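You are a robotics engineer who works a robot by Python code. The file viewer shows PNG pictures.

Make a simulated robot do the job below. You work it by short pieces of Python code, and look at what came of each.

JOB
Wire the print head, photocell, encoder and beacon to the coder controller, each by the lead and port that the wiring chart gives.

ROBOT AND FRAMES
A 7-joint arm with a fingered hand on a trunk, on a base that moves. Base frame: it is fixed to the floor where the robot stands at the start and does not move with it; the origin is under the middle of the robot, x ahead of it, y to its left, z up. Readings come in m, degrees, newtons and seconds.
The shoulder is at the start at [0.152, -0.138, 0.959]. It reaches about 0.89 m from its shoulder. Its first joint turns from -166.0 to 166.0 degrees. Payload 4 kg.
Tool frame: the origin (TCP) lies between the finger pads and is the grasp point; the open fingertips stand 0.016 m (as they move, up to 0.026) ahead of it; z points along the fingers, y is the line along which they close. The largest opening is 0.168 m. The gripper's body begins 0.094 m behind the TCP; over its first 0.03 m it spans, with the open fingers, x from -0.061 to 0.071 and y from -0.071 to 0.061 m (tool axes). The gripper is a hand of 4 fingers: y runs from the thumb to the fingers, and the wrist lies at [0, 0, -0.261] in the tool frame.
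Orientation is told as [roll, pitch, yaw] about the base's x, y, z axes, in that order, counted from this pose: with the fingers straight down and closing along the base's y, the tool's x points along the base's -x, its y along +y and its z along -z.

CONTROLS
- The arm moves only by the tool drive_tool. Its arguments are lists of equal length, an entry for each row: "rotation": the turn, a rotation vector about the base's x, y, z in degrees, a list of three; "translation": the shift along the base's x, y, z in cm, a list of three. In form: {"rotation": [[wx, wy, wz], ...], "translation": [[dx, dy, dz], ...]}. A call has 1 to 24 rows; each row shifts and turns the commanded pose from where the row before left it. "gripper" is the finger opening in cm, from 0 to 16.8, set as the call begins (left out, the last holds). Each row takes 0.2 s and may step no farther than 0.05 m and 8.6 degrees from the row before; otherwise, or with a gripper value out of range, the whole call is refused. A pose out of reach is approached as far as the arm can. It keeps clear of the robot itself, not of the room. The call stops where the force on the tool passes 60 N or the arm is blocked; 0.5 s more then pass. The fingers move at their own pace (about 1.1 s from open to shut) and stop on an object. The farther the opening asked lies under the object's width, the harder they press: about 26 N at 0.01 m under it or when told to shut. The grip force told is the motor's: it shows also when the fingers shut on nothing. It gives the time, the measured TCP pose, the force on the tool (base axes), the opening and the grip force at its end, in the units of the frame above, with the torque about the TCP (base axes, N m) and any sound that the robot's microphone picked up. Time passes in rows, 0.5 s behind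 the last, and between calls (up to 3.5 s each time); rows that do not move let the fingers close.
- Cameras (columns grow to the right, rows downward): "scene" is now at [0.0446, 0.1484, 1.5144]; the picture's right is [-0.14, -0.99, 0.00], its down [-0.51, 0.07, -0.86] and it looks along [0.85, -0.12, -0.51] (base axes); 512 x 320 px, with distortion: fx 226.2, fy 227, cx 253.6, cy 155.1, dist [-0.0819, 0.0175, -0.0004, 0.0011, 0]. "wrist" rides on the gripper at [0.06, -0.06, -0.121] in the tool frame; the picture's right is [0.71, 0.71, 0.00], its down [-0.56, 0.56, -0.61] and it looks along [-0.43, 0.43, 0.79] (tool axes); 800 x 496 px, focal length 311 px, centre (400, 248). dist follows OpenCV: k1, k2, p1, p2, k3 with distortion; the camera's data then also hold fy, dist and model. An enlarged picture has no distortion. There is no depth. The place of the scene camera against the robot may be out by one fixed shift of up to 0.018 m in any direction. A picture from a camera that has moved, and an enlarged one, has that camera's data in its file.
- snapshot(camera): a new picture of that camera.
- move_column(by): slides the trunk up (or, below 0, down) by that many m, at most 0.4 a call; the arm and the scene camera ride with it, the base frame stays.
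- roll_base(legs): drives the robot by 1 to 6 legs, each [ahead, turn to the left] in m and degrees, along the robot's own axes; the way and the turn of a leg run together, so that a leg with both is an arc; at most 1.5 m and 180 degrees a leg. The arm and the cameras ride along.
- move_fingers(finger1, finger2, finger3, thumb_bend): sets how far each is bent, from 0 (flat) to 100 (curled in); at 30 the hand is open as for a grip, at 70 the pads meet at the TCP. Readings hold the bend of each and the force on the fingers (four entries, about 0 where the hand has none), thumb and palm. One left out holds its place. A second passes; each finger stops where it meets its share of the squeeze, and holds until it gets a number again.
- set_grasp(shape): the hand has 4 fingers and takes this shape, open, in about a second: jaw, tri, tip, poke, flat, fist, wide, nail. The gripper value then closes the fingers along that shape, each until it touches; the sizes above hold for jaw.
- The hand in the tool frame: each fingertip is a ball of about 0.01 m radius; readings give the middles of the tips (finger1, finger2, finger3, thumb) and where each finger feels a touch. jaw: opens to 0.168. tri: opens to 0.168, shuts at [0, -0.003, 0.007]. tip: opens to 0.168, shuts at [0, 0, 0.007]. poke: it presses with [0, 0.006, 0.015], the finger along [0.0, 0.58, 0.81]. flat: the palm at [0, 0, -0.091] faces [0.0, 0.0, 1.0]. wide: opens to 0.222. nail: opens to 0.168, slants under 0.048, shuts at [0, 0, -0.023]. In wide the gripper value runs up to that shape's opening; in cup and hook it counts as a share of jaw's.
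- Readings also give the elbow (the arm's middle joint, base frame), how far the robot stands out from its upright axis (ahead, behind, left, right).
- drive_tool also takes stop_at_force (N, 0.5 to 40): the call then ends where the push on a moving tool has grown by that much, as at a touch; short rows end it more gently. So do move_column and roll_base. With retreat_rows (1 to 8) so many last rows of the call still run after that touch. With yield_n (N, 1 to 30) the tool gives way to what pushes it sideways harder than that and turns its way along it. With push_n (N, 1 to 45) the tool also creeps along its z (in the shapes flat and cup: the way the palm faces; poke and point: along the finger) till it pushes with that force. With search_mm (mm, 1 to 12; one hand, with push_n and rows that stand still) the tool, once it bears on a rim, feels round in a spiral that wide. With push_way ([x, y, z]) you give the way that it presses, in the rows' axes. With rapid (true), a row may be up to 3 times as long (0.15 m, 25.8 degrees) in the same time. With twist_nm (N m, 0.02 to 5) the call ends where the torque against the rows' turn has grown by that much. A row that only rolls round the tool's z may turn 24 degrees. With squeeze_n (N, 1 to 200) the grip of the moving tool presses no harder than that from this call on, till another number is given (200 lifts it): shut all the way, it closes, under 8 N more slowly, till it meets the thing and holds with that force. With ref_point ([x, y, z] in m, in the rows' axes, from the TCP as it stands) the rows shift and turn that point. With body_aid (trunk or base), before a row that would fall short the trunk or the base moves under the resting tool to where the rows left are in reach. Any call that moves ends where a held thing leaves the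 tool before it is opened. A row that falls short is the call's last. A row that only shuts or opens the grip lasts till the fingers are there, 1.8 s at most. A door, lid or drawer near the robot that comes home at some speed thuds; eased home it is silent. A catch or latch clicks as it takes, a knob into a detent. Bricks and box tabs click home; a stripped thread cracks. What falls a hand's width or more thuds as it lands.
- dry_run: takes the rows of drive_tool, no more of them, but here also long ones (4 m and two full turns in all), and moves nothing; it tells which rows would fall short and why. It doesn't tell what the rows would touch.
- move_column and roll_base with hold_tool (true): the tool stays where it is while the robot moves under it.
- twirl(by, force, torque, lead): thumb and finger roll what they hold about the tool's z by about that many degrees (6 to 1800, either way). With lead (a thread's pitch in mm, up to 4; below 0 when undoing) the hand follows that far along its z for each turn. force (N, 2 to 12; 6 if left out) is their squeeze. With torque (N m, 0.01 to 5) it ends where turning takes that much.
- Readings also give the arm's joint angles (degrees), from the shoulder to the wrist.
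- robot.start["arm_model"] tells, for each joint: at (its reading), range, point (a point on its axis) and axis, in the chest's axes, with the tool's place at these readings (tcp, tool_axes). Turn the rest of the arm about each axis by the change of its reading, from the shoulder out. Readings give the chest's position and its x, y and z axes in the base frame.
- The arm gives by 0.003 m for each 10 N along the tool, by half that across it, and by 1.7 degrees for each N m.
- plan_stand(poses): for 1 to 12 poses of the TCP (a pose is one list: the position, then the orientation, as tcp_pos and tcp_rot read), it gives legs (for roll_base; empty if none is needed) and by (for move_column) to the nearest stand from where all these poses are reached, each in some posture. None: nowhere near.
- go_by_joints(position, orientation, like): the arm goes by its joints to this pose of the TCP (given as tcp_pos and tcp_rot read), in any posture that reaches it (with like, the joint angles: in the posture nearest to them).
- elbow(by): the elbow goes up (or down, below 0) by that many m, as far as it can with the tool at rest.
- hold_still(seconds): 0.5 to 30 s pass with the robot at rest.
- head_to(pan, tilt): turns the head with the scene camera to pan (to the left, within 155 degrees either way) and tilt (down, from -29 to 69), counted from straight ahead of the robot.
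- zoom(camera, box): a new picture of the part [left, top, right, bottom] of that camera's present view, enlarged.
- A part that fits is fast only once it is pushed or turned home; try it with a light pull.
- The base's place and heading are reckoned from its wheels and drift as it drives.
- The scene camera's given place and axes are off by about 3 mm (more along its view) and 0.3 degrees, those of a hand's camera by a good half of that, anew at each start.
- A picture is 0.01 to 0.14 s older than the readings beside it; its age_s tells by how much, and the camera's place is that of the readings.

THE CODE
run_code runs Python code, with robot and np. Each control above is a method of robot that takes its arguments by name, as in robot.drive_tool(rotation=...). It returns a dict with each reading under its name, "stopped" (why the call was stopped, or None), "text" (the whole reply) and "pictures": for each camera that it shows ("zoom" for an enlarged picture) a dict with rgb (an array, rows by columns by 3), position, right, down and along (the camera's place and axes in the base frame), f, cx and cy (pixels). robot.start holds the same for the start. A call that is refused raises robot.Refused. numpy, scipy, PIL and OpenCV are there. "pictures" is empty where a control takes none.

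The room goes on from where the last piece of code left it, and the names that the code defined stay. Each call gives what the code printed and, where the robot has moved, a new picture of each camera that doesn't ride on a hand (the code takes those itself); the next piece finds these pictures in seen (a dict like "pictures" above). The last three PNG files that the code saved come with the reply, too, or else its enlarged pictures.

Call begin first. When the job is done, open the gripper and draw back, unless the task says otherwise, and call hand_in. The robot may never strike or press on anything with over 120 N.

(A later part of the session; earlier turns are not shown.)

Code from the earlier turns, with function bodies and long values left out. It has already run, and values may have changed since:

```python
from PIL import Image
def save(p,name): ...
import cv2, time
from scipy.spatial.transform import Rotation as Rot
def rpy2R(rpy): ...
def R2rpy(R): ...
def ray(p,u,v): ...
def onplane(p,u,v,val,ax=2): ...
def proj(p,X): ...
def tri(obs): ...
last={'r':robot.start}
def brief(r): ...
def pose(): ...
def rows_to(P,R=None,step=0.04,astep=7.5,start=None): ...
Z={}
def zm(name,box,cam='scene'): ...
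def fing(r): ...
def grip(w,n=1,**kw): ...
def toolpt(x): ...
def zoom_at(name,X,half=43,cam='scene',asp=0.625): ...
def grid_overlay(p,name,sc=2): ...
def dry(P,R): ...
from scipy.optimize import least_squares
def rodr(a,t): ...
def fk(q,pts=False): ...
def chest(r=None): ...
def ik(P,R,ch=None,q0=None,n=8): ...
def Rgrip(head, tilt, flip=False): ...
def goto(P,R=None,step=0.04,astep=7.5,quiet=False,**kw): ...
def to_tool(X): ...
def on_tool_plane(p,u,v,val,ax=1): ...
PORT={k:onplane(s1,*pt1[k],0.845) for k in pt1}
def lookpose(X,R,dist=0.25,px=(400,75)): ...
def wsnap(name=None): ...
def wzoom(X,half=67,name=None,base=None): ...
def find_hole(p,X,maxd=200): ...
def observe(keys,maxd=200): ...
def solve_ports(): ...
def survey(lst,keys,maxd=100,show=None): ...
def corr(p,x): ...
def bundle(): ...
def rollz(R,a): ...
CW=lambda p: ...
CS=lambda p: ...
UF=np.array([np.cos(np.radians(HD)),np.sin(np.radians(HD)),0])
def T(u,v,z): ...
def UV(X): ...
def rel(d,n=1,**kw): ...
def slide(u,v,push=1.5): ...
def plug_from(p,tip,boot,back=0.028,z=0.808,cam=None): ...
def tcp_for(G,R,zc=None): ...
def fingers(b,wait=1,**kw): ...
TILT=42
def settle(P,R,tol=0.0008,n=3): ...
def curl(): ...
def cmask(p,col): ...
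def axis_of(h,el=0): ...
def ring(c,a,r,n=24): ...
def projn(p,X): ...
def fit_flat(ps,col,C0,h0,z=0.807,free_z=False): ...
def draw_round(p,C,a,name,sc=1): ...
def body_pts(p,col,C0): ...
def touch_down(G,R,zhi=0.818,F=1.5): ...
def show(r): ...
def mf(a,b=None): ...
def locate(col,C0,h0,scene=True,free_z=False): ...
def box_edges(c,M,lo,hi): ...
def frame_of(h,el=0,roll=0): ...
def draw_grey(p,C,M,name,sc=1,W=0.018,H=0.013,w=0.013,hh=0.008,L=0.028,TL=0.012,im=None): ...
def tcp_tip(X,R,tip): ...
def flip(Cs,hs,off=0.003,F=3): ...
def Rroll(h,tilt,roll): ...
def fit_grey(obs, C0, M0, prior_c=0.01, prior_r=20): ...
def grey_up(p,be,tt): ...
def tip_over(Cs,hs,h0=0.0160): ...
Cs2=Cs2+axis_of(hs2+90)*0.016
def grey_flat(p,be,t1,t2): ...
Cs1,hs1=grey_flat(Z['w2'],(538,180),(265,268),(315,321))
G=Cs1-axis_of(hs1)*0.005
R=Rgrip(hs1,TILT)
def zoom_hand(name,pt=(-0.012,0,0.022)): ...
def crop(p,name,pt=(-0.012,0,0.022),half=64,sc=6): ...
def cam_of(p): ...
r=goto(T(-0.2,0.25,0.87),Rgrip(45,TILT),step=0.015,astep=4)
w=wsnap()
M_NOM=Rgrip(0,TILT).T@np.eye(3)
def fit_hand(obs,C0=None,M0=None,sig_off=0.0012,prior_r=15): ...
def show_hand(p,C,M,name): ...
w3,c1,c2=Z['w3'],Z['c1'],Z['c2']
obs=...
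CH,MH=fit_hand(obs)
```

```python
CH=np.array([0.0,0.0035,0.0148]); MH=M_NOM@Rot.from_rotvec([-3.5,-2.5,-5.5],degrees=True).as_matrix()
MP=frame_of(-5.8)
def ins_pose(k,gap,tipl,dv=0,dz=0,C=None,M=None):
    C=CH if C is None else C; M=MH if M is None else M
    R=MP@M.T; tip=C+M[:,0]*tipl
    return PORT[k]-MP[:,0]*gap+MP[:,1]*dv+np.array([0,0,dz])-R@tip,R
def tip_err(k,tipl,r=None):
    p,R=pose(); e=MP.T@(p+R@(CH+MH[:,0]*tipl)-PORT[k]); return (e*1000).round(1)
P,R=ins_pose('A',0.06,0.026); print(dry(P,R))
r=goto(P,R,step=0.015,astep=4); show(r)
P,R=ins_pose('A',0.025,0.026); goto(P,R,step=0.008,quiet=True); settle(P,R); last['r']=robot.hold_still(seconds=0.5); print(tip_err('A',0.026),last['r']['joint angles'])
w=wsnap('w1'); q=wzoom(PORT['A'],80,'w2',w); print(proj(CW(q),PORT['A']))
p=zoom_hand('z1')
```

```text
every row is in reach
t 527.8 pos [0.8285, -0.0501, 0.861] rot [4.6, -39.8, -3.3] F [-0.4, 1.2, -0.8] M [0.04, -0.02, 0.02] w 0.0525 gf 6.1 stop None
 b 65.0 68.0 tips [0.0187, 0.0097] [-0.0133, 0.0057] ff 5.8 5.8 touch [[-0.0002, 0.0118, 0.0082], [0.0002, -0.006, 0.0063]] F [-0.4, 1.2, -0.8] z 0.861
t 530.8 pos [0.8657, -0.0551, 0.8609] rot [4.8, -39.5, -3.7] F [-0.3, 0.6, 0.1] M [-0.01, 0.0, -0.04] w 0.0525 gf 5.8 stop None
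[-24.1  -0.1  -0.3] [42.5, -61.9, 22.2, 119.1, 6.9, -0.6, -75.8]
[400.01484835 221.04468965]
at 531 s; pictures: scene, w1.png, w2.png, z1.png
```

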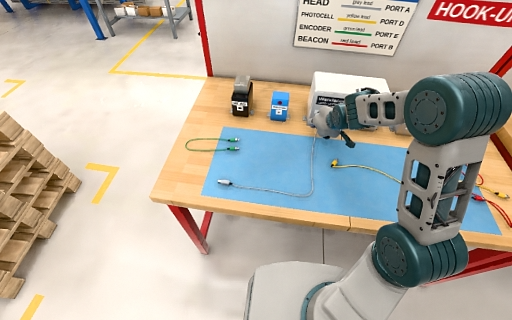

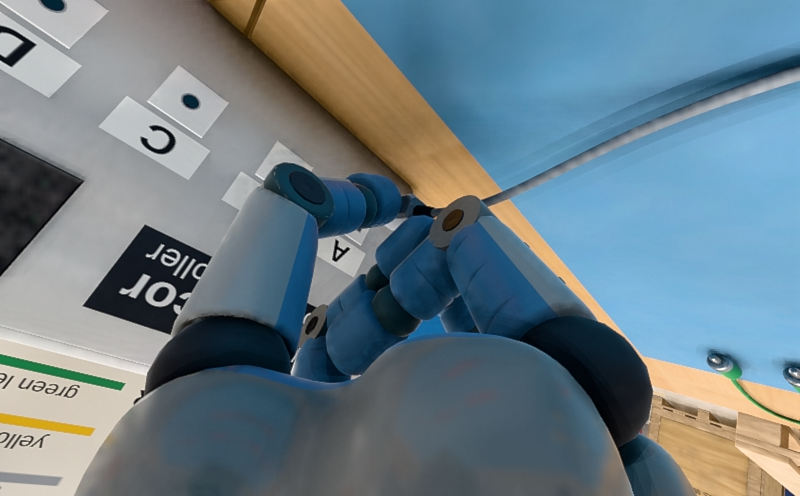

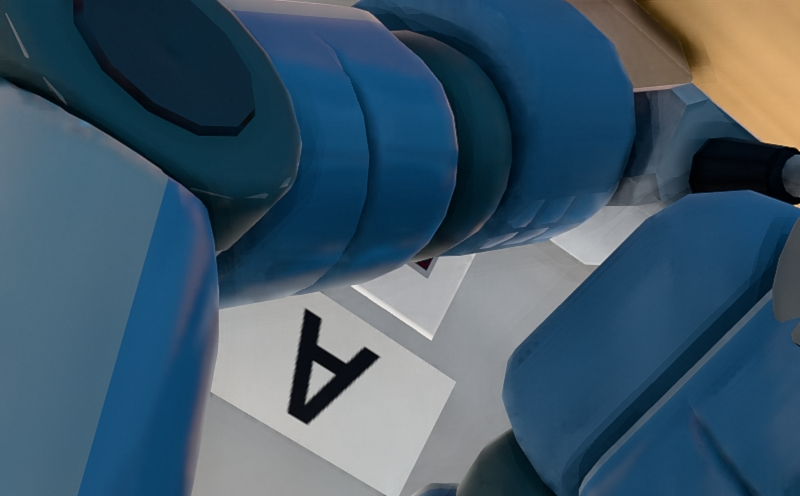

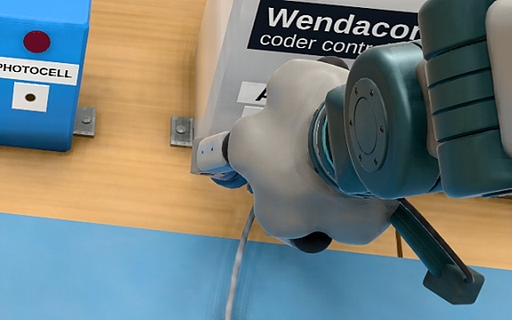

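```python
def check_port(k,name=None):
    w=wsnap(); q=wzoom(PORT[k],67,name,w)
    if q is None: print(k,'out of view'); return None
    f=find_hole(CW(q),PORT[k],120)
    if f is None: print(k,'not found'); return None
    o,d=ray(CW(q),*f[1]); X=o+d*((PORT[k]-o)@MP[:,0])/(d@MP[:,0]); e=MP.T@(X-PORT[k]); print(k,'seen minus model (u,v,z) mm',(e*1000).round(1)); return e
check_port('C'); check_port('D')
q=CW(Z['w2'])
def onface(q,uv,k,du=0):
    o,d=ray(q,*uv); X=o+d*((PORT[k]+MP[:,0]*du-o)@MP[:,0])/(d@MP[:,0]); return (MP.T@(X-PORT[k])*1000).round(1)
print('hole corner',onface(q,(427,271),'A'),'ring corner',onface(q,(427,279),'A'),'plate corner',onface(q,(430,338),'A'))
w=Z['w1']; print('C plate',[onface(CW(w),uv,'C') for uv in [(179,65),(229,103),(201,139),(148,101)]])
```

```text
C seen minus model (u,v,z) mm [-0.   0.3 -0.9]
D out of view
hole corner [0.  6.8 3.5] ring corner [0.  7.3 4.4] plate corner [ 0.  11.8 10.9]
C plate [array([  0. , -11.5, -12.2]), array([  0. ,  12.4, -12.4]), array([ 0. , 12.4, 11.7]), array([ -0. , -11.3,  10.8])]
at 531 s; pictures: 920_zoom.png
```

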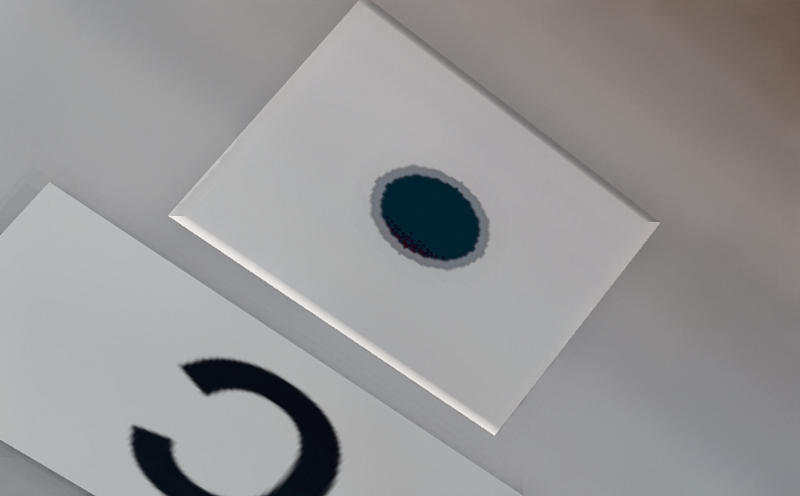

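```python
def report(r,k,tipl):
    print('tip(u,v,z)',tip_err(k,tipl),'F(u,v,z)',(MP.T@np.array(r['force'])).round(1),'ff',r['finger forces'],'tips',r['fingertips'][1],r['fingertips'][3],'|',r['stopped'],[l for l in r['text'].split('\n') if 'heard' in l or 'search' in l or 'sank' in l or 'felt' in l])
def push_to(k,tipl,depth,dv,dz,F=3,step=0.001,**kw):
    P,R=ins_pose(k,-depth,tipl,dv,dz); p,_=pose(); d=P-p; n=int(min(24,max(1,np.ceil(np.linalg.norm(d)/step))))
    r=robot.drive_tool(rotation=[[0,0,0]]*n,translation=[list(map(float,d/n*100))]*n,stop_at_force=F,**kw); last['r']=r; report(r,k,tipl); return r
dv,dz=0.0003,-0.0008
P,R=ins_pose('A',0.006,0.026,dv,dz); goto(P,R,step=0.005,quiet=True); settle(P,R,tol=0.0005); print(tip_err('A',0.026)); check_port('C')
r=push_to('A',0.026,0.005,dv,dz,F=2.5)
w=wsnap(); q=wzoom(toolpt([0,0,0.015]),80,'w2',w)
```

```text
t 534.2 pos [0.8834, -0.055, 0.8601] rot [4.9, -39.5, -3.2] F [-0.3, 0.5, -0.4] M [-0.01, 0.0, -0.02] w 0.0525 gf 6.1 stop None
[-6.6  2.4 -1.2]
C seen minus model (u,v,z) mm [-0.   0.9  0.1]
tip(u,v,z) [1.2 1.8 0.6] F(u,v,z) [-1.   0.8  0.3] ff [0.0, 6.2, 0.0, 0.0, 6.0, 0.0] tips [-0.0006, 0.0187, 0.0097] [0.0002, -0.0133, 0.0057] | stopped in row 10: the force on the tool changed by as much as was asked; the commanded pose now lies on the row's line, as far along as the tool got []
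at 537 s; pictures: scene, w2.png
```

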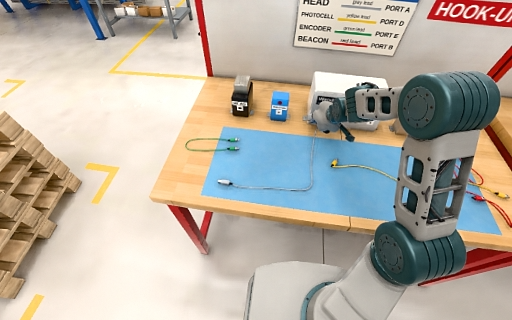

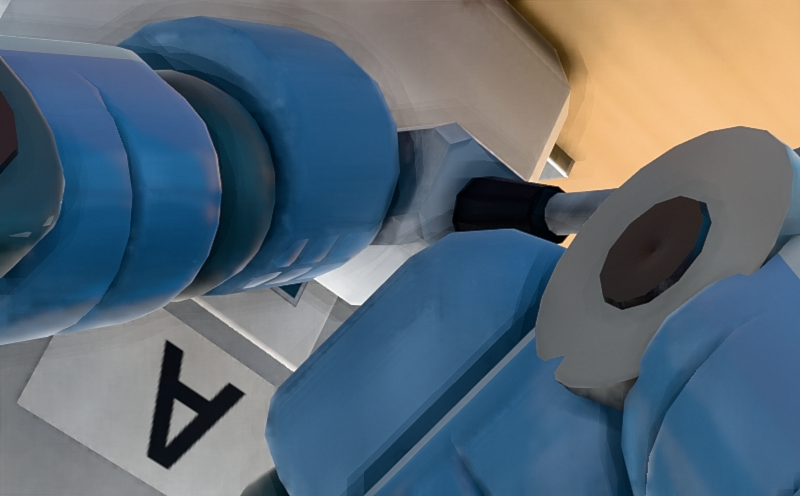

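```python
r=robot.hold_still(seconds=1); last['r']=r; print(MP.T@np.array(r['mean force']), r['tcp_pos'])
w=wsnap(); q=wzoom(toolpt([-0.012,0,0.025]),67,'w2',w)
im=show_hand(q,CH,MH,'o1.png')
for hw,hh in ((0.0065,0.0045),(0.012,0.012)):
    X=np.array([PORT['A']+MP[:,1]*a*hw+MP[:,2]*b*hh for a,b in ((1,1),(1,-1),(-1,-1),(-1,1))])
    cv2.polylines(im,[projn(CW(q),X).round().astype(np.int32)],True,(0,255,255),1)
Image.fromarray(im).save('o1.png'); check_port('C')
```

```text
[-1.19681891  0.50162186 -0.02      ] [0.8909, -0.0565, 0.8619]
C seen minus model (u,v,z) mm [ 0.  -0.3  0.2]
at 538 s; pictures: scene, w2.png, o1.png
```

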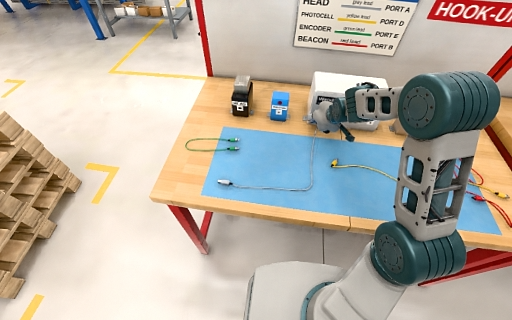

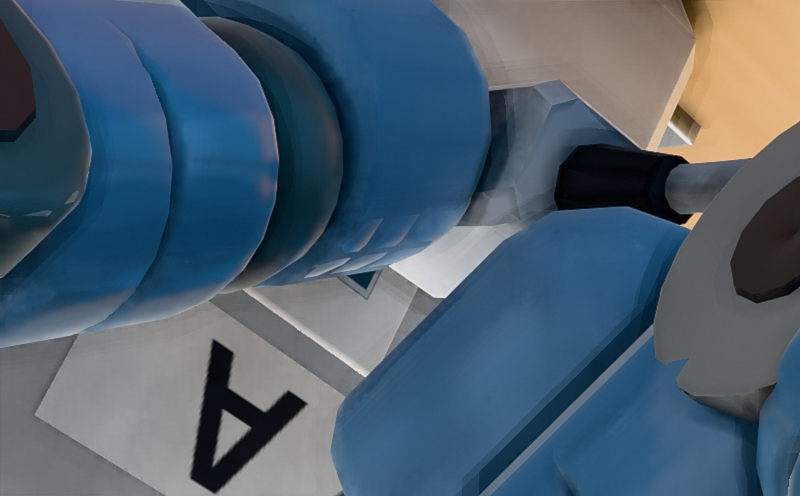

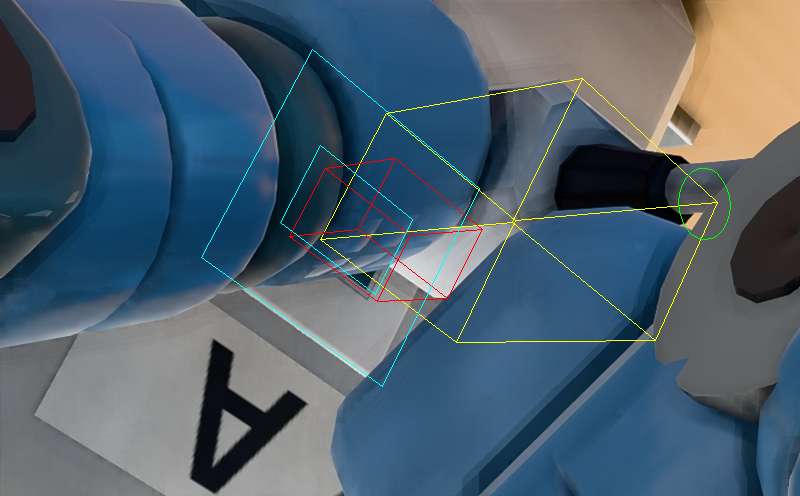

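```python
for p,uv in ((w3,(610,206)),(q,(678,189)),(w3,(487,112)),(q,(556,93))):
    print(((uv[0]-p['cx'])/p['f']).__round__(4),((uv[1]-p['cy'])/p['f']).__round__(4), 'cam in tool',(p['tcp'][1].T@(p['position']-p['tcp'][0])).round(4),(p['tcp'][1].T@p['along']).round(4))
```

```text
0.1062 -0.1158 cam in tool [ 0.0611 -0.0593 -0.1207] [-0.4362  0.4346  0.788 ]
0.1067 -0.1142 cam in tool [ 0.0605 -0.0616 -0.1204] [-0.4348  0.4326  0.7898]
0.0398 -0.1665 cam in tool [ 0.0611 -0.0593 -0.1207] [-0.4362  0.4346  0.788 ]
0.041 -0.1659 cam in tool [ 0.0605 -0.0616 -0.1204] [-0.4348  0.4326  0.7898]
at 538 s; pictures: none, as the robot has not moved
```

```python
CAMT=np.array([0.0605,-0.0605,-0.1207]); WR=np.array([[0.70711,-0.5578,-0.4346],[0.70711,0.5578,0.4346],[0,-0.6146,0.7888]])
def tool_from_cam(p):
    Mc=np.c_[p['right'],p['down'],p['along']]; U,_,Vt=np.linalg.svd(Mc@WR.T); R=U@Vt; return p['position']-R@CAMT,R
_wz=wzoom
def wzoom(X,half=67,name=None,base=None):
    p=_wz(X,half,name,base)
    if p is not None: p['tcp']=tool_from_cam(p)
    return p
w3['tcp']=tool_from_cam(w3); q['tcp']=tool_from_cam(q)
obs2=obs+[(q,(444,298),(0.0128,0.0078,0.0062))]
CH,MH=fit_hand(obs2,C0=np.array([0,0.003,0.0148]))
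im=show_hand(q,CH,MH,'o1.png')
def tip_in(p,k,tipl):
    P,R=p['tcp']; return (MP.T@(P+R@(CH+MH[:,0]*tipl)-PORT[k])*1000)
t=tip_in(q,'A',0.026); print('tip',t.round(1))
print('hole corner',onface(CW(q),(366,289),'A'),'ring',onface(CW(q),(367,299),'A'),'plate',onface(CW(q),(368,373),'A'))
print('plug axes vs port',Rot.from_matrix(MP.T@q['tcp'][1]@MH).as_rotvec(degrees=True).round(1))
```

```text
res [ 0.2 -1.  -0.1 -0.5  0.4  1.   1.  -0.3  0.9 -0.3  1.1  0.2 -0.4  0.6
 -1.   0.8 -0.1 -0.1 -1.9 -1.2  0.6 -0.6 -0.9 -0.1  2.6  1.8 -0.2  1.
 -2.1 -2.5  0.2 -0.3 -0.1  0.3]
C [-0.0008  0.0038  0.0176] roll,pitch,yaw vs level [-2.8 -2.1 -6.3] sd [0.6 0.6 0.9] [1.7 1.  0.8] offs [-0.6  0.6  0.2  0.3  0.3  0.8  0.2 -0.4]
tip [ 3.8  0.5 -1.7]
hole corner [-0.   5.3  4.6] ring [0.  5.9 5.4] plate [-0.   9.8 11.7]
plug axes vs port [ 0.7  0.5 -0.6]
at 538 s; pictures: o1.png
```

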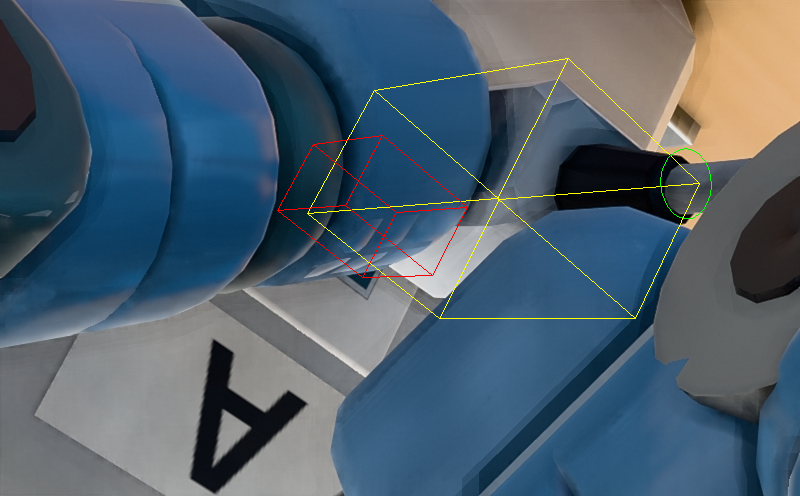

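```python
def uvz(u,v,z,n=1,**kw):
    d=MP@np.array([u,v,z])/1000/n*100
    r=robot.drive_tool(rotation=[[0,0,0]]*n,translation=[list(map(float,d))]*n,**kw); last['r']=r; report(r,KP,TIPL); return r
KP,TIPL='A',0.026
uvz(-1.5,0,0); uvz(0,-0.3,1.3)
r=uvz(7,0,0,7,stop_at_force=3)
w=wsnap(); q=wzoom(toolpt([-0.012,0,0.025]),67,'w2',w); print(tip_in(q,'A',0.026).round(1))
```

```text
tip(u,v,z) [ 2.1  1.7 -1.7] F(u,v,z) [-0.7  0.5  0.8] ff [0.1, 6.0, 0.0, 0.0, 5.9, 0.0] tips [-0.0006, 0.0187, 0.0097] [0.0002, -0.0133, 0.0057] | None []
tip(u,v,z) [0.8 0.9 0.3] F(u,v,z) [ 0.4  0.8 -1.3] ff [0.0, 5.9, 0.0, 0.1, 5.9, 0.0] tips [-0.0006, 0.0187, 0.0097] [0.0002, -0.0133, 0.0057] | None []
tip(u,v,z) [ 2.8  1.1 -1. ] F(u,v,z) [-1.4  0.7  0. ] ff [0.1, 6.5, 0.0, 0.0, 5.9, 0.0] tips [-0.0006, 0.0187, 0.0097] [-0.0004, -0.012, 0.0062] | stopped in row 7: the force on the tool changed by as much as was asked; the commanded pose now lies on the row's line, as far along as the tool got []
[ 3.7  0.7 -1.4]
at 541 s; pictures: scene, w2.png
```

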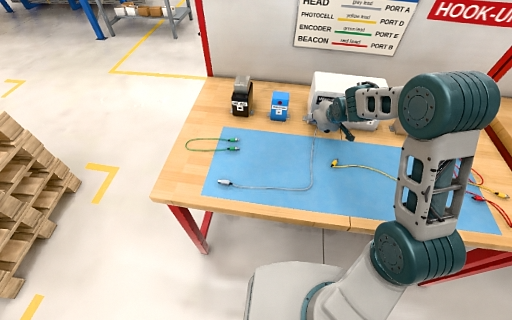

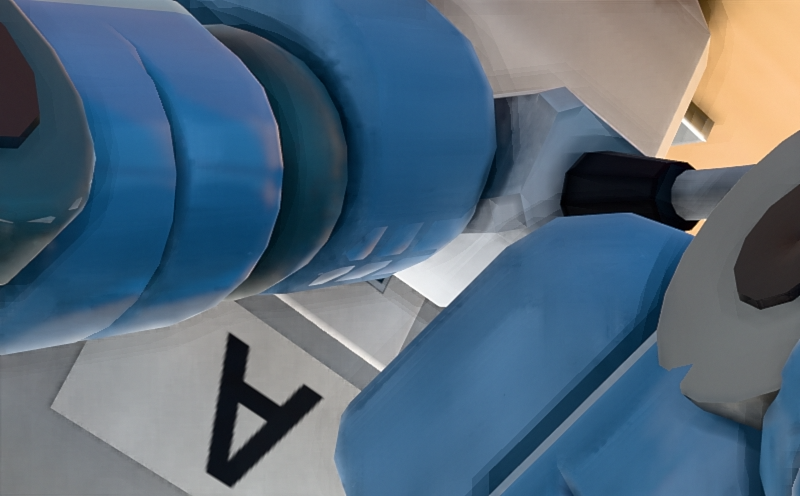

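```python
uvz(-1.5,0,0); uvz(0,1.6,0)
r=uvz(7,0,0,7,stop_at_force=3)
r=robot.hold_still(seconds=1); last['r']=r; print(MP.T@np.array(r['mean force']))
w=wsnap(); q=wzoom(toolpt([-0.012,0,0.025]),67,'w2',w); print(tip_in(q,'A',0.026).round(1))
```

```text
tip(u,v,z) [ 3.7 -0.5 -0.1] F(u,v,z) [ 0.3  1.4 -0.1] ff [0.0, 6.5, 0.0, 0.1, 5.4, 0.0] tips [-0.0006, 0.0187, 0.0097] [-0.0004, -0.012, 0.0062] | None []
tip(u,v,z) [ 3.4  1.2 -0.1] F(u,v,z) [ 0.6  1.1 -0.2] ff [0.0, 6.1, 0.0, 0.0, 6.0, 0.1] tips [-0.0006, 0.0187, 0.0097] [-0.0004, -0.012, 0.0062] | None []
tip(u,v,z) [ 2.6  1.5 -0.9] F(u,v,z) [-0.6  0.   0.1] ff [0.0, 6.3, 0.0, 0.0, 6.1, 0.0] tips [-0.0006, 0.0187, 0.0097] [-0.0004, -0.012, 0.0062] | stopped in row 4: the force on the tool changed by as much as was asked; the commanded pose now lies on the row's line, as far along as the tool got []
[-1.2740746   0.27264248 -0.06      ]
[ 3.8  1.  -1.7]
at 544 s; pictures: scene, w2.png
```

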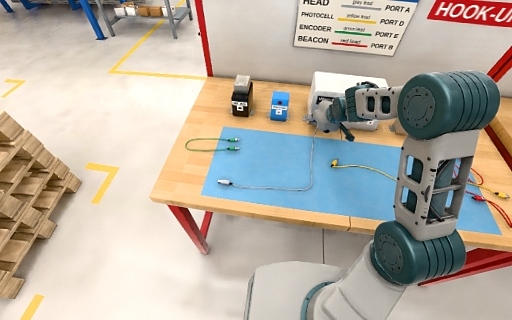

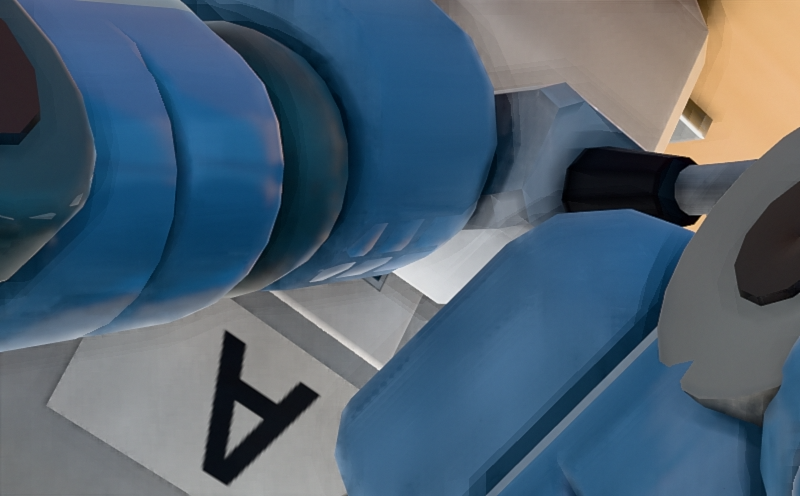

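```python
r=uvz(9,0,0.5,9,stop_at_force=6)
r=robot.hold_still(seconds=1); last['r']=r; print(MP.T@np.array(r['mean force'])); show(r)
w=wsnap(); q=wzoom(toolpt([-0.012,0,0.025]),67,'w2',w); print(tip_in(q,'A',0.026).round(1))
```

```text
tip(u,v,z) [ 8.1  2.4 -0.3] F(u,v,z) [-6.1 -1.9  0.1] ff [0.1, 6.7, 0.0, 0.0, 7.1, 0.1] tips [-0.0006, 0.0187, 0.0097] [-0.0004, -0.012, 0.0062] | None []
[-6.63430367 -0.39244721 -0.19      ]
 b 65.0 68.0 tips [0.0187, 0.0097] [-0.012, 0.0062] ff 6.5 7.3 touch [[0.0003, 0.0121, 0.0085], [0.0004, -0.0053, 0.0072]] F [-6.8, 0.0, 0.7] z 0.863
[9.9 2.2 0.2]
at 547 s; pictures: scene, w2.png
```

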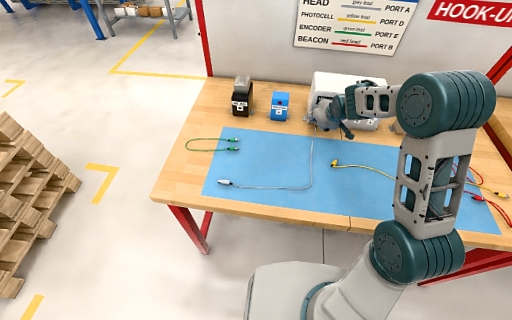

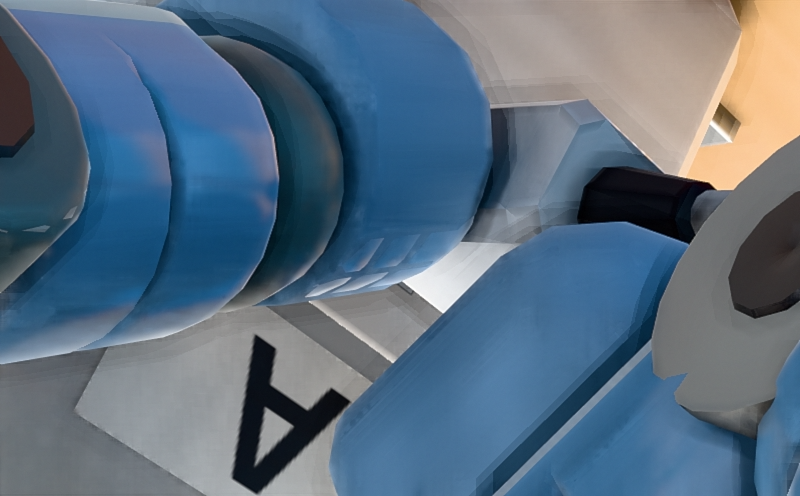

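```python
def depth_from(q,k,port_obs,plug_obs):
    # port_obs: (uv,(v,z)) on the face; plug_obs: (uv,(x behind tip, v, z)); returns depth of the tip
    c=CW(q); e=np.mean([onface(c,uv,k)[1:]-np.array(vz) for uv,vz in port_obs],axis=0)/1000
    O=PORT[k]+MP[:,1]*e[0]+MP[:,2]*e[1]; out=[]
    for uv,pt in plug_obs:
        o,d=ray(c,*uv); A=np.c_[MP[:,0],-d]; s=np.linalg.lstsq(A,o-(O+MP@np.array(pt)/1000),rcond=None)
        out.append((round(s[0][0]*1000,1),round(float(np.sqrt(s[1][0]))*1000,1)))
    print('port offs',(e*1000).round(1),'depth,miss',out)
depth_from(q,'A',[((391,361),(11.5,11.5)),((410,291),(6.5,4.5))],[((583,114),(-38.8,-7.8,-5.8)),((524,222),(-38.8,-7.8,5.8)),((705,206),(-50,0,0))])
```

```text
port offs [-0.7  0.5] depth,miss [(np.float64(4.5), 4.3), (np.float64(4.2), 3.2), (np.float64(5.1), 3.1)]
at 547 s; pictures: none, as the robot has not moved
```

```python
def meanF():
    r=robot.hold_still(seconds=0.7); last['r']=r; F=MP.T@np.array(r['mean force']); print('   meanF',F.round(2),'ff',r['finger forces'][1],r['finger forces'][4]); return F
for i in range(3):
    uvz(-1.5,-0.4,-0.4); meanF()
w=wsnap(); q=wzoom(toolpt([-0.012,0,0.025]),67,'w2',w); print(tip_in(q,'A',0.026).round(1))
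```

```text
tip(u,v,z) [ 8.3  2.5 -0.2] F(u,v,z) [-4.8  0.1  0.8] ff [0.0, 6.4, 0.0, 0.0, 6.9, 0.0] tips [-0.0006, 0.0187, 0.0097] [-0.0004, -0.012, 0.0062] | None []
   meanF [-3.55  0.05  0.06] ff 6.5 6.9
tip(u,v,z) [ 8.6  1.1 -0.7] F(u,v,z) [-2.7 -1.2  1.2] ff [0.0, 6.2, 0.1, 0.0, 6.5, 0.0] tips [-0.0006, 0.0187, 0.0097] [-0.0004, -0.012, 0.0062] | None []
   meanF [-1.55 -0.49  0.73] ff 6.1 6.4
tip(u,v,z) [ 9.   0.5 -0.4] F(u,v,z) [ 0.3  0.3 -0.3] ff [0.1, 6.1, 0.0, 0.0, 5.4, 0.1] tips [-0.0006, 0.0187, 0.0097] [-0.0004, -0.012, 0.0062] | None []
   meanF [ 1.35  0.35 -0.25] ff 6.1 5.5
[ 9.5  1.3 -0.2]
at 550 s; pictures: scene, w2.png
```

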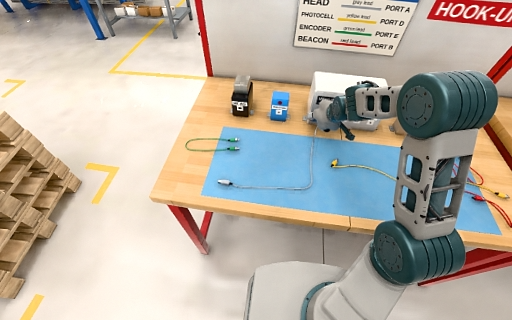

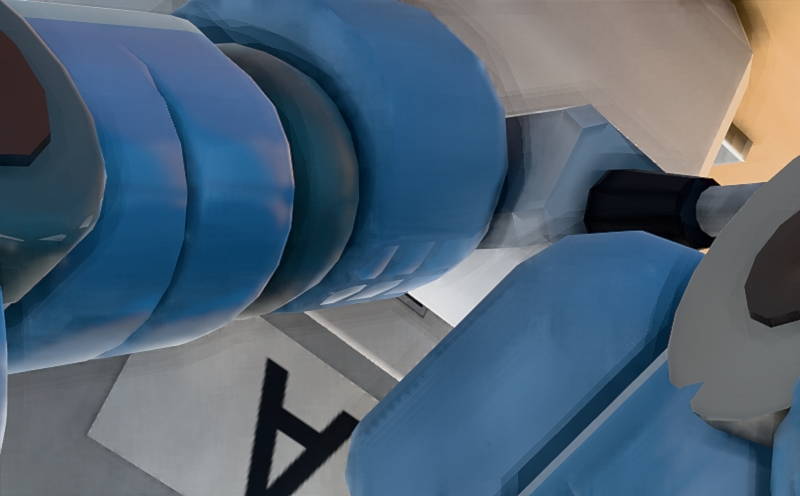

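```python
r=uvz(10,0,0,10,stop_at_force=11); print(r['text'].split('\n')[-3:]); meanF()
w=wsnap(); q=wzoom(toolpt([-0.012,0,0.025]),67,'w2',w); print(tip_in(q,'A',0.026).round(1))
```

```text
tip(u,v,z) [16.5  0.8 -1.9] F(u,v,z) [-3.4  0.9  0.1] ff [0.0, 5.5, 0.0, 0.0, 4.9, 0.0] tips [-0.0006, 0.0187, 0.0097] [0.0, -0.0109, 0.0047] | None []
['chest position: [0.1946, -0.0156, 1.0331]', 'chest axes: [[0.9966, -0.0821, 0.0001], [0.0821, 0.9966, -0.0001], [-0.0001, 0.0001, 1.0]]', 'head pan, tilt: [8.0, 52.1]']
   meanF [-2.52  0.18 -1.18] ff 5.4 5.0
[17.5  0.9 -1. ]
at 553 s; pictures: scene, w2.png
```

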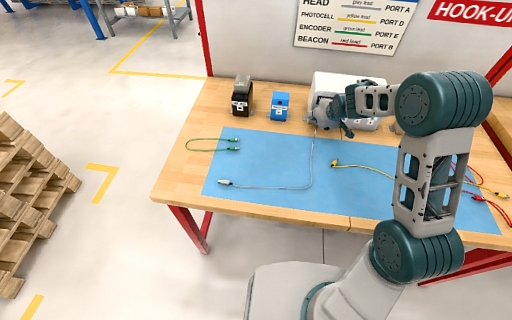

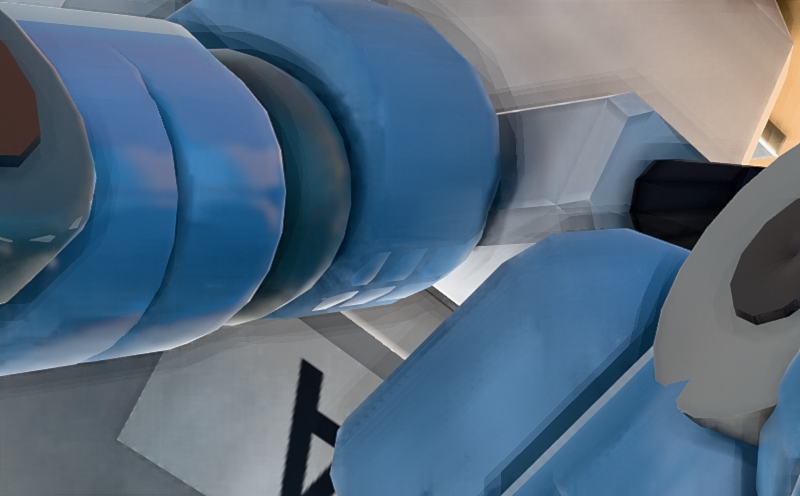

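```python
uvz(-1.5,0,0.5); mf(63.5)
r=uvz(-15,0,25,5); r=uvz(-30,0,30,3)
R=Rgrip(40,55); P=lookpose(PORT['A']-UF*0.01,R,0.2,(420,100)); print(P,UV(P),dry(P,R))
r=goto(P,R,step=0.02); last['r']=robot.hold_still(seconds=0.5)
w=wsnap('w1'); q=wzoom(PORT['A']-UF*0.015,67,'w2',w); zoom_at('z1',PORT['A'],43)
```

```text
tip(u,v,z) [16.2  1.  -1.6] F(u,v,z) [-1.9 -0.1 -1.5] ff [0.0, 4.9, 0.1, 0.1, 5.2, 0.1] tips [-0.0006, 0.0187, 0.0097] [-0.0001, -0.0123, 0.0052] | None []
 b 63.0 63.0 tips [0.0243, 0.0065] [-0.024, 0.0065] ff 0.0 0.0 touch [] F [0.0, 0.3, 0.0] z 0.8627
tip(u,v,z) [ 1.9  1.3 22.9] F(u,v,z) [ 0.2 -0.4  1.3] ff [0.0, 0.0, 0.0, 0.0, 0.0, 0.1] tips [-0.0003, 0.0244, 0.0059] [-0.0009, -0.024, 0.0065] | None []
tip(u,v,z) [-27.3   0.4  53.7] F(u,v,z) [0.1 0.7 0.5] ff [0.0, 0.1, 0.0, 0.0, 0.0, 0.0] tips [-0.0003, 0.0244, 0.0059] [-0.0009, -0.024, 0.0065] | None []
[ 0.87150039 -0.06396417  0.92347524] [-0.05242513  0.09123748  0.92347524] every row is in reach
t 559.1 pos [0.8704, -0.0623, 0.9234] rot [-0.1, -54.9, 40.4] F [-0.1, 0.2, -0.6] M [0.0, -0.02, 0.0] w 0.0562 gf 0.0 stop None
at 560 s; pictures: scene, w1.png, w2.png, z1.png
```

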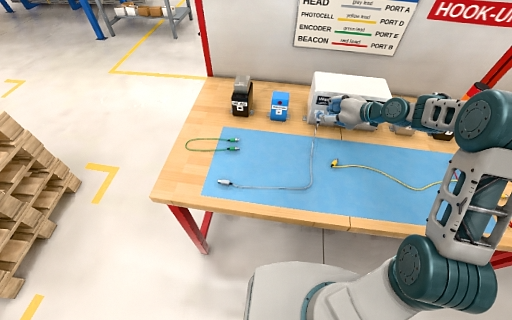

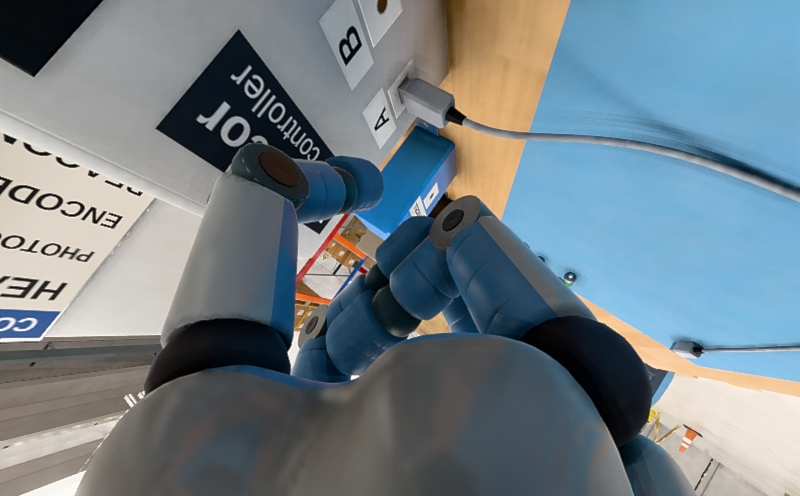

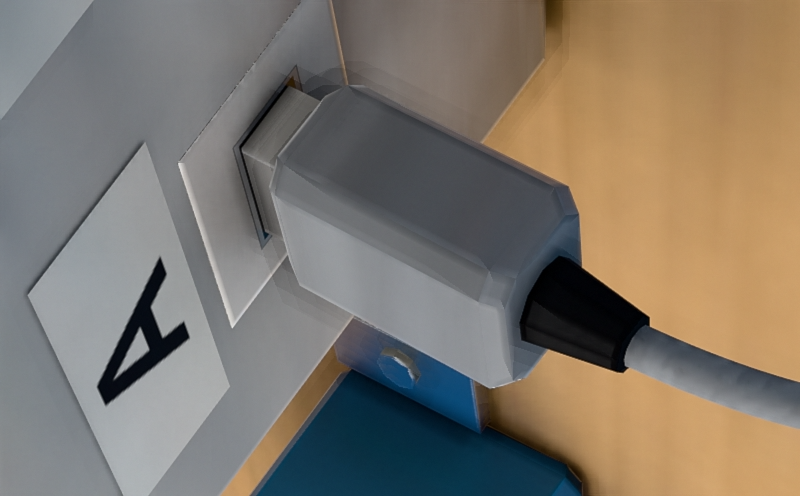

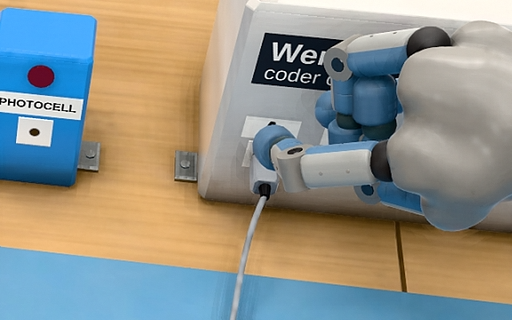

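```python
def tips_uvz(k):
    r=last['r']; t=(toolpt(r['fingertips'][1])+toolpt(r['fingertips'][3]))/2; return (MP.T@(t-PORT[k])*1000).round(1)
def mv(u,v,z,n=1,**kw):
    d=MP@np.array([u,v,z])/1000/n*100
    r=robot.drive_tool(rotation=[[0,0,0]]*n,translation=[list(map(float,d))]*n,**kw); last['r']=r
    print('tips',tips_uvz(KP),'F',(MP.T@np.array(r['force'])).round(1),'ff',r['finger forces'],'r',r['fingertips'][1][1:],r['fingertips'][3][1:],'|',(r['stopped'] or '')[:40],[l for l in r['text'].split('\n') if 'heard' in l]); return r
def behind(k,ub,dv=0,dz=0,b=64.5):
    R=Rgrip(-5.8,TILT); X=PORT[k]+MP@np.array([-ub,dv,dz])
    goto(tcp_for(X+[0,0,0.04]-UF*0.01,R),R,step=0.02,quiet=True); mf(b)
    goto(tcp_for(X+[0,0,0.015],R),R,step=0.01,quiet=True); r=goto(tcp_for(X,R),R,step=0.005,quiet=True,stop_at_force=3); print(tips_uvz(k),r['stopped'])
KP='A'; behind('A',0.044,-0.0005,0)
rel([0,0,0],1,squeeze_n=200); mf(67); mf(69.3)
w=wsnap(); q=wzoom(toolpt([-0.012,0,0.025]),80,'w2',w)
```

```text
b 64.0 64.0 tips [0.0223, 0.006] [-0.0219, 0.0061] ff 0.0 0.0 touch [] F [0.2, 0.1, -1.1] z 0.8954
[-42.4  -1.3   2. ] None
t 564.8 pos [0.8784, -0.0534, 0.8563] rot [-0.2, -42.2, -5.7] F [0.3, 0.1, 0.4] M [0.02, 0.0, 0.0] w 0.0555 gf 0.0 stop None
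 b 67.0 66.0 tips [0.0159, 0.0064] [-0.0167, 0.0059] ff 0.0 0.1 touch [] F [-0.7, 0.0, 0.1] z 0.8563
 b 69.0 69.0 tips [0.0123, 0.0064] [-0.0121, 0.007] ff 0.1 0.2 touch [] F [-0.5, 0.5, -0.1] z 0.8563
at 567 s; pictures: scene, w2.png
```

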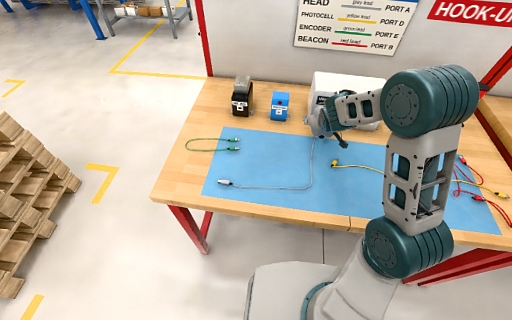

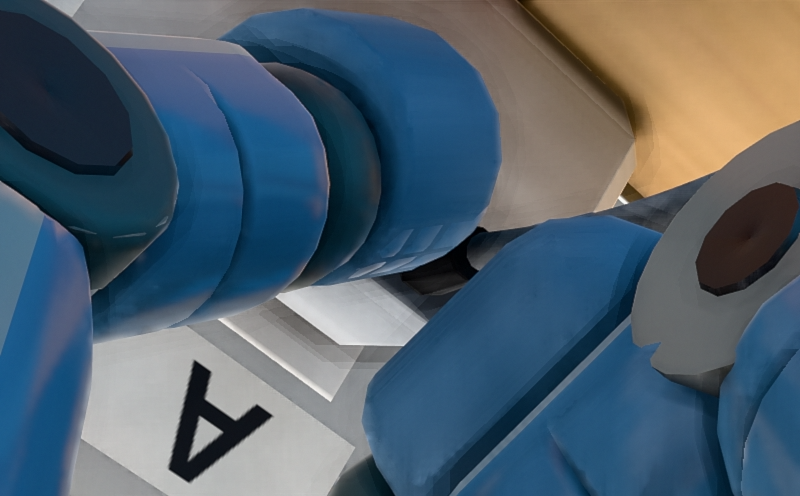

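```python
mf(70); 
r=mv(8,0,0,8,stop_at_force=6); show(r)
r=mv(10,0,0,10,stop_at_force=10); show(r); meanF()
w=wsnap(); q=wzoom(toolpt([-0.012,0,0.025]),80,'w2',w)
```

```text
b 69.0 70.0 tips [0.0111, 0.0076] [-0.0095, 0.0068] ff 3.3 5.1 touch [[-0.0027, 0.0033, 0.0071], [-0.0022, -0.0033, 0.0075]] F [-1.6, 0.3, -0.2] z 0.854
tips [-42.7  -0.2  -0.9] F [-2.   0.7  0. ] ff [0.0, 3.9, 0.1, 0.0, 5.7, 0.0] r [0.0102, 0.0069] [-0.0095, 0.0068] | stopped in row 5: the force on the tool  []
 b 69.0 70.0 tips [0.0102, 0.0069] [-0.0095, 0.0068] ff 3.9 5.7 touch [[-0.0018, 0.0032, 0.0066], [-0.002, -0.003, 0.0057]] F [-1.9, 0.9, 0.0] z 0.8544
tips [-37.   -2.3  -1.7] F [-0.1 -0.1 -0.1] ff [0.0, 3.4, 0.0, 0.0, 2.9, 0.0] r [0.0099, 0.0087] [-0.0109, 0.0085] | stopped in row 10: the force on the tool []
 b 69.0 70.0 tips [0.0099, 0.0087] [-0.0109, 0.0085] ff 3.4 2.9 touch [[-0.0025, 0.0047, 0.0094], [-0.0021, -0.0043, 0.0071]] F [-0.1, -0.1, -0.1] z 0.8546
   meanF [ 0.36 -0.22 -0.69] ff 3.3 3.7
at 573 s; pictures: scene, w2.png
```

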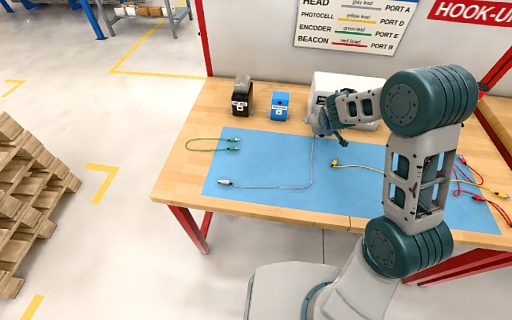

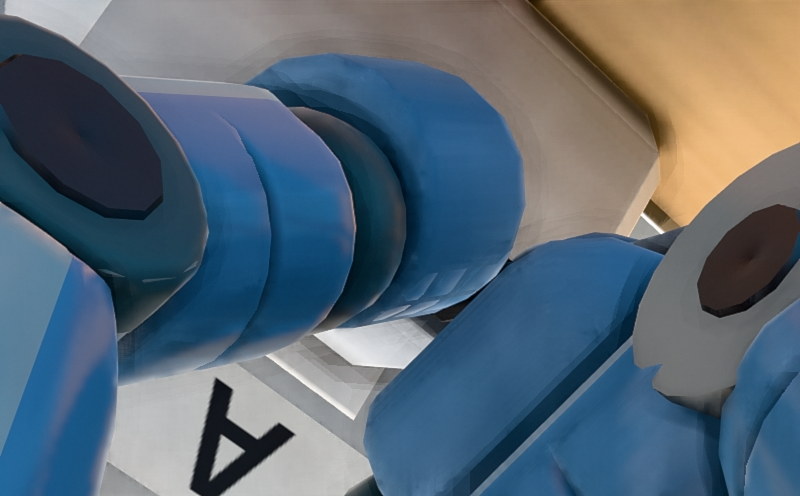

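```python
print(last['r']['text'][-300:])
r=mv(10,0,0,10,stop_at_force=12); show(r); meanF()
mv(-3,0,0,2); mf(64)
def inspect(k,head=40,name='w2',d=0.2):
    R=Rgrip(head,55); P=lookpose(PORT[k]-UF*0.01,R,d,(420,100)); t=dry(P,R)
    if 'every' not in t or UV(P)[0]>-0.04: print(t,UV(P)); return
    goto(P,R,step=0.02,quiet=True); last['r']=robot.hold_still(seconds=0.5)
    w=wsnap(); return wzoom(PORT[k]-UF*0.015,67,name,w)
mv(-3,0,25,4); mv(-20,0,30,3)
q=inspect('A')
```

```text
0.0806, 1.2591]
trunk travel left (down, up): [-0.517, 0.073]
robot x, y, heading: [0.1941, -0.0133, -4.8]
stands out: [0.709, 0.26, 0.267, 0.267]
chest position: [0.1947, -0.0157, 1.0331]
chest axes: [[0.9966, -0.0822, -0.0002], [0.0822, 0.9966, 0.0], [0.0002, 0.0, 1.0]]
head pan, tilt: [8.0, 52.1]
tips [-36.5  -2.1  -2.8] F [-5.1 -0.2  0.7] ff [0.0, 5.4, 0.1, 0.1, 4.3, 0.0] r [0.0091, 0.0073] [-0.0137, 0.0078] | stopped in row 10: the force on the tool ['heard: snap']
 b 70.0 70.0 tips [0.0091, 0.0073] [-0.0137, 0.0078] ff 5.4 4.3 touch [[-0.0038, 0.0041, 0.01], [-0.0042, -0.009, 0.0104]] F [-5.1, 0.3, 0.7] z 0.8534
   meanF [-4.22  1.02  0.32] ff 5.6 4.7
tips [-36.3  -2.4  -1. ] F [ 1.6  1.  -0.7] ff [0.0, 3.6, 0.0, 0.0, 2.4, 0.1] r [0.0091, 0.0073] [-0.0123, 0.0083] |  []
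 b 64.0 64.0 tips [0.0209, 0.0071] [-0.0238, 0.0076] ff 0.0 0.1 touch [] F [0.4, 0.0, -0.9] z 0.8557
tips [-39.3  -0.1  24.1] F [ 0.1 -1.   0.4] ff [0.0, 0.0, 0.0, 0.0, 0.0, 0.0] r [0.0228, 0.0066] [-0.0238, 0.0076] |  []
tips [-61.2  -1.1  52.5] F [ 0.6 -0.2  0. ] ff [0.0, 0.1, 0.0, 0.1, 0.1, 0.0] r [0.0228, 0.0066] [-0.0238, 0.0076] |  []
at 582 s; pictures: scene, w2.png
```

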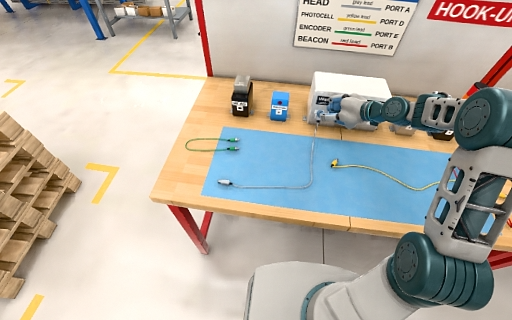

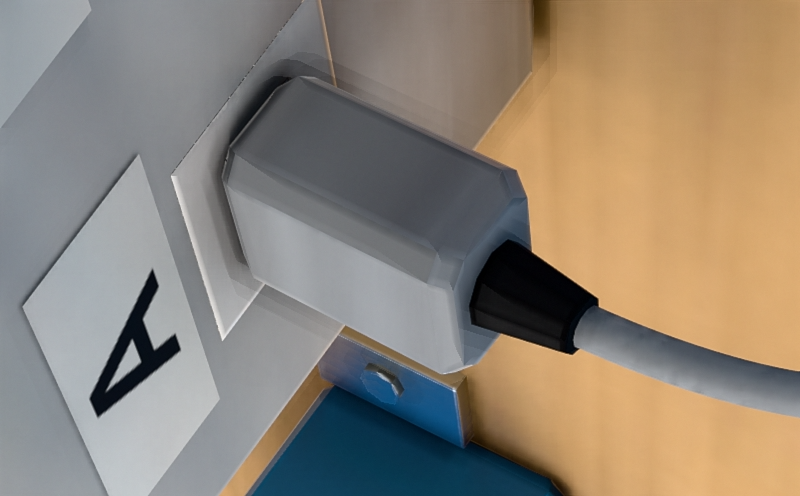

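```python
R=Rgrip(82,TILT); r=goto(T(-0.2,0.2,0.93),Rgrip(60,TILT)); r=goto(tcp_for(Cs2,R,0.90),R); r=goto(tcp_for(Cs2,R,0.865),R,step=0.02); last['r']=robot.hold_still(seconds=0.5); print(r['joint angles'])
w=wsnap(); q=wzoom(Cs2,100,'w2',w)
```

```text
t 583.6 pos [0.7338, 0.059, 0.9296] rot [0.0, -42.1, 60.1] F [0.2, -0.4, 0.3] M [-0.02, 0.02, 0.0] w 0.056 gf 0.1 stop None
t 585.5 pos [0.6097, 0.277, 0.9041] rot [0.0, -41.9, 82.0] F [0.5, 0.4, -0.1] M [0.02, -0.01, -0.02] w 0.056 gf 0.0 stop None
t 586.2 pos [0.6098, 0.276, 0.8702] rot [0.1, -41.9, 82.1] F [-0.9, -0.4, 0.2] M [-0.05, 0.01, 0.02] w 0.056 gf 0.0 stop None
[36.5, -83.9, 18.8, 126.0, -25.2, 0.3, -121.2]
at 587 s; pictures: scene, w2.png
```

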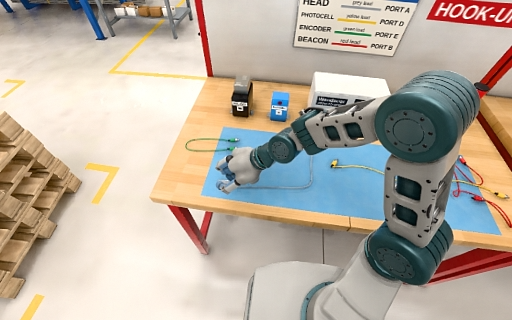

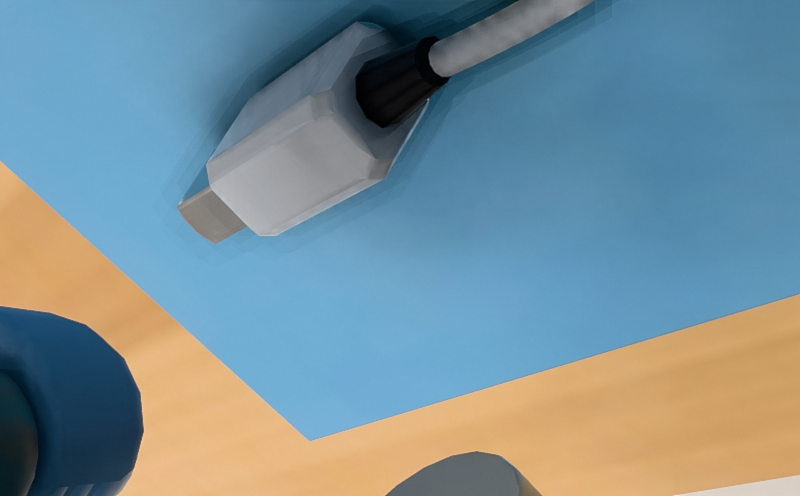

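```python
Cs2,hs2=grey_up(Z['w2'],(440,58),(196,226))
R=Rgrip(hs2,0); r=goto(tcp_for(Cs2,R,0.87),R,step=0.02)
for i in range(2): r=robot.move_fingers(finger2=60,thumb_bend=42)
last['r']=robot.hold_still(seconds=0.5)
w=wsnap(); q=wzoom(Cs2,100,'w2',w); draw_grey(q,Cs2,frame_of(hs2,0,90),'o1.png',W=0.018,H=0.014,w=0.012,hh=0.008)
```

```text
grey [0.6264 0.2775 0.8085] 83.1 0.05
t 588.4 pos [0.6268, 0.2766, 0.8782] rot [0.4, 0.0, 83.0] F [0.9, 0.0, 0.9] M [0.02, -0.01, 0.03] w 0.056 gf 0.0 stop None
at 591 s; pictures: scene, w2.png, o1.png
```

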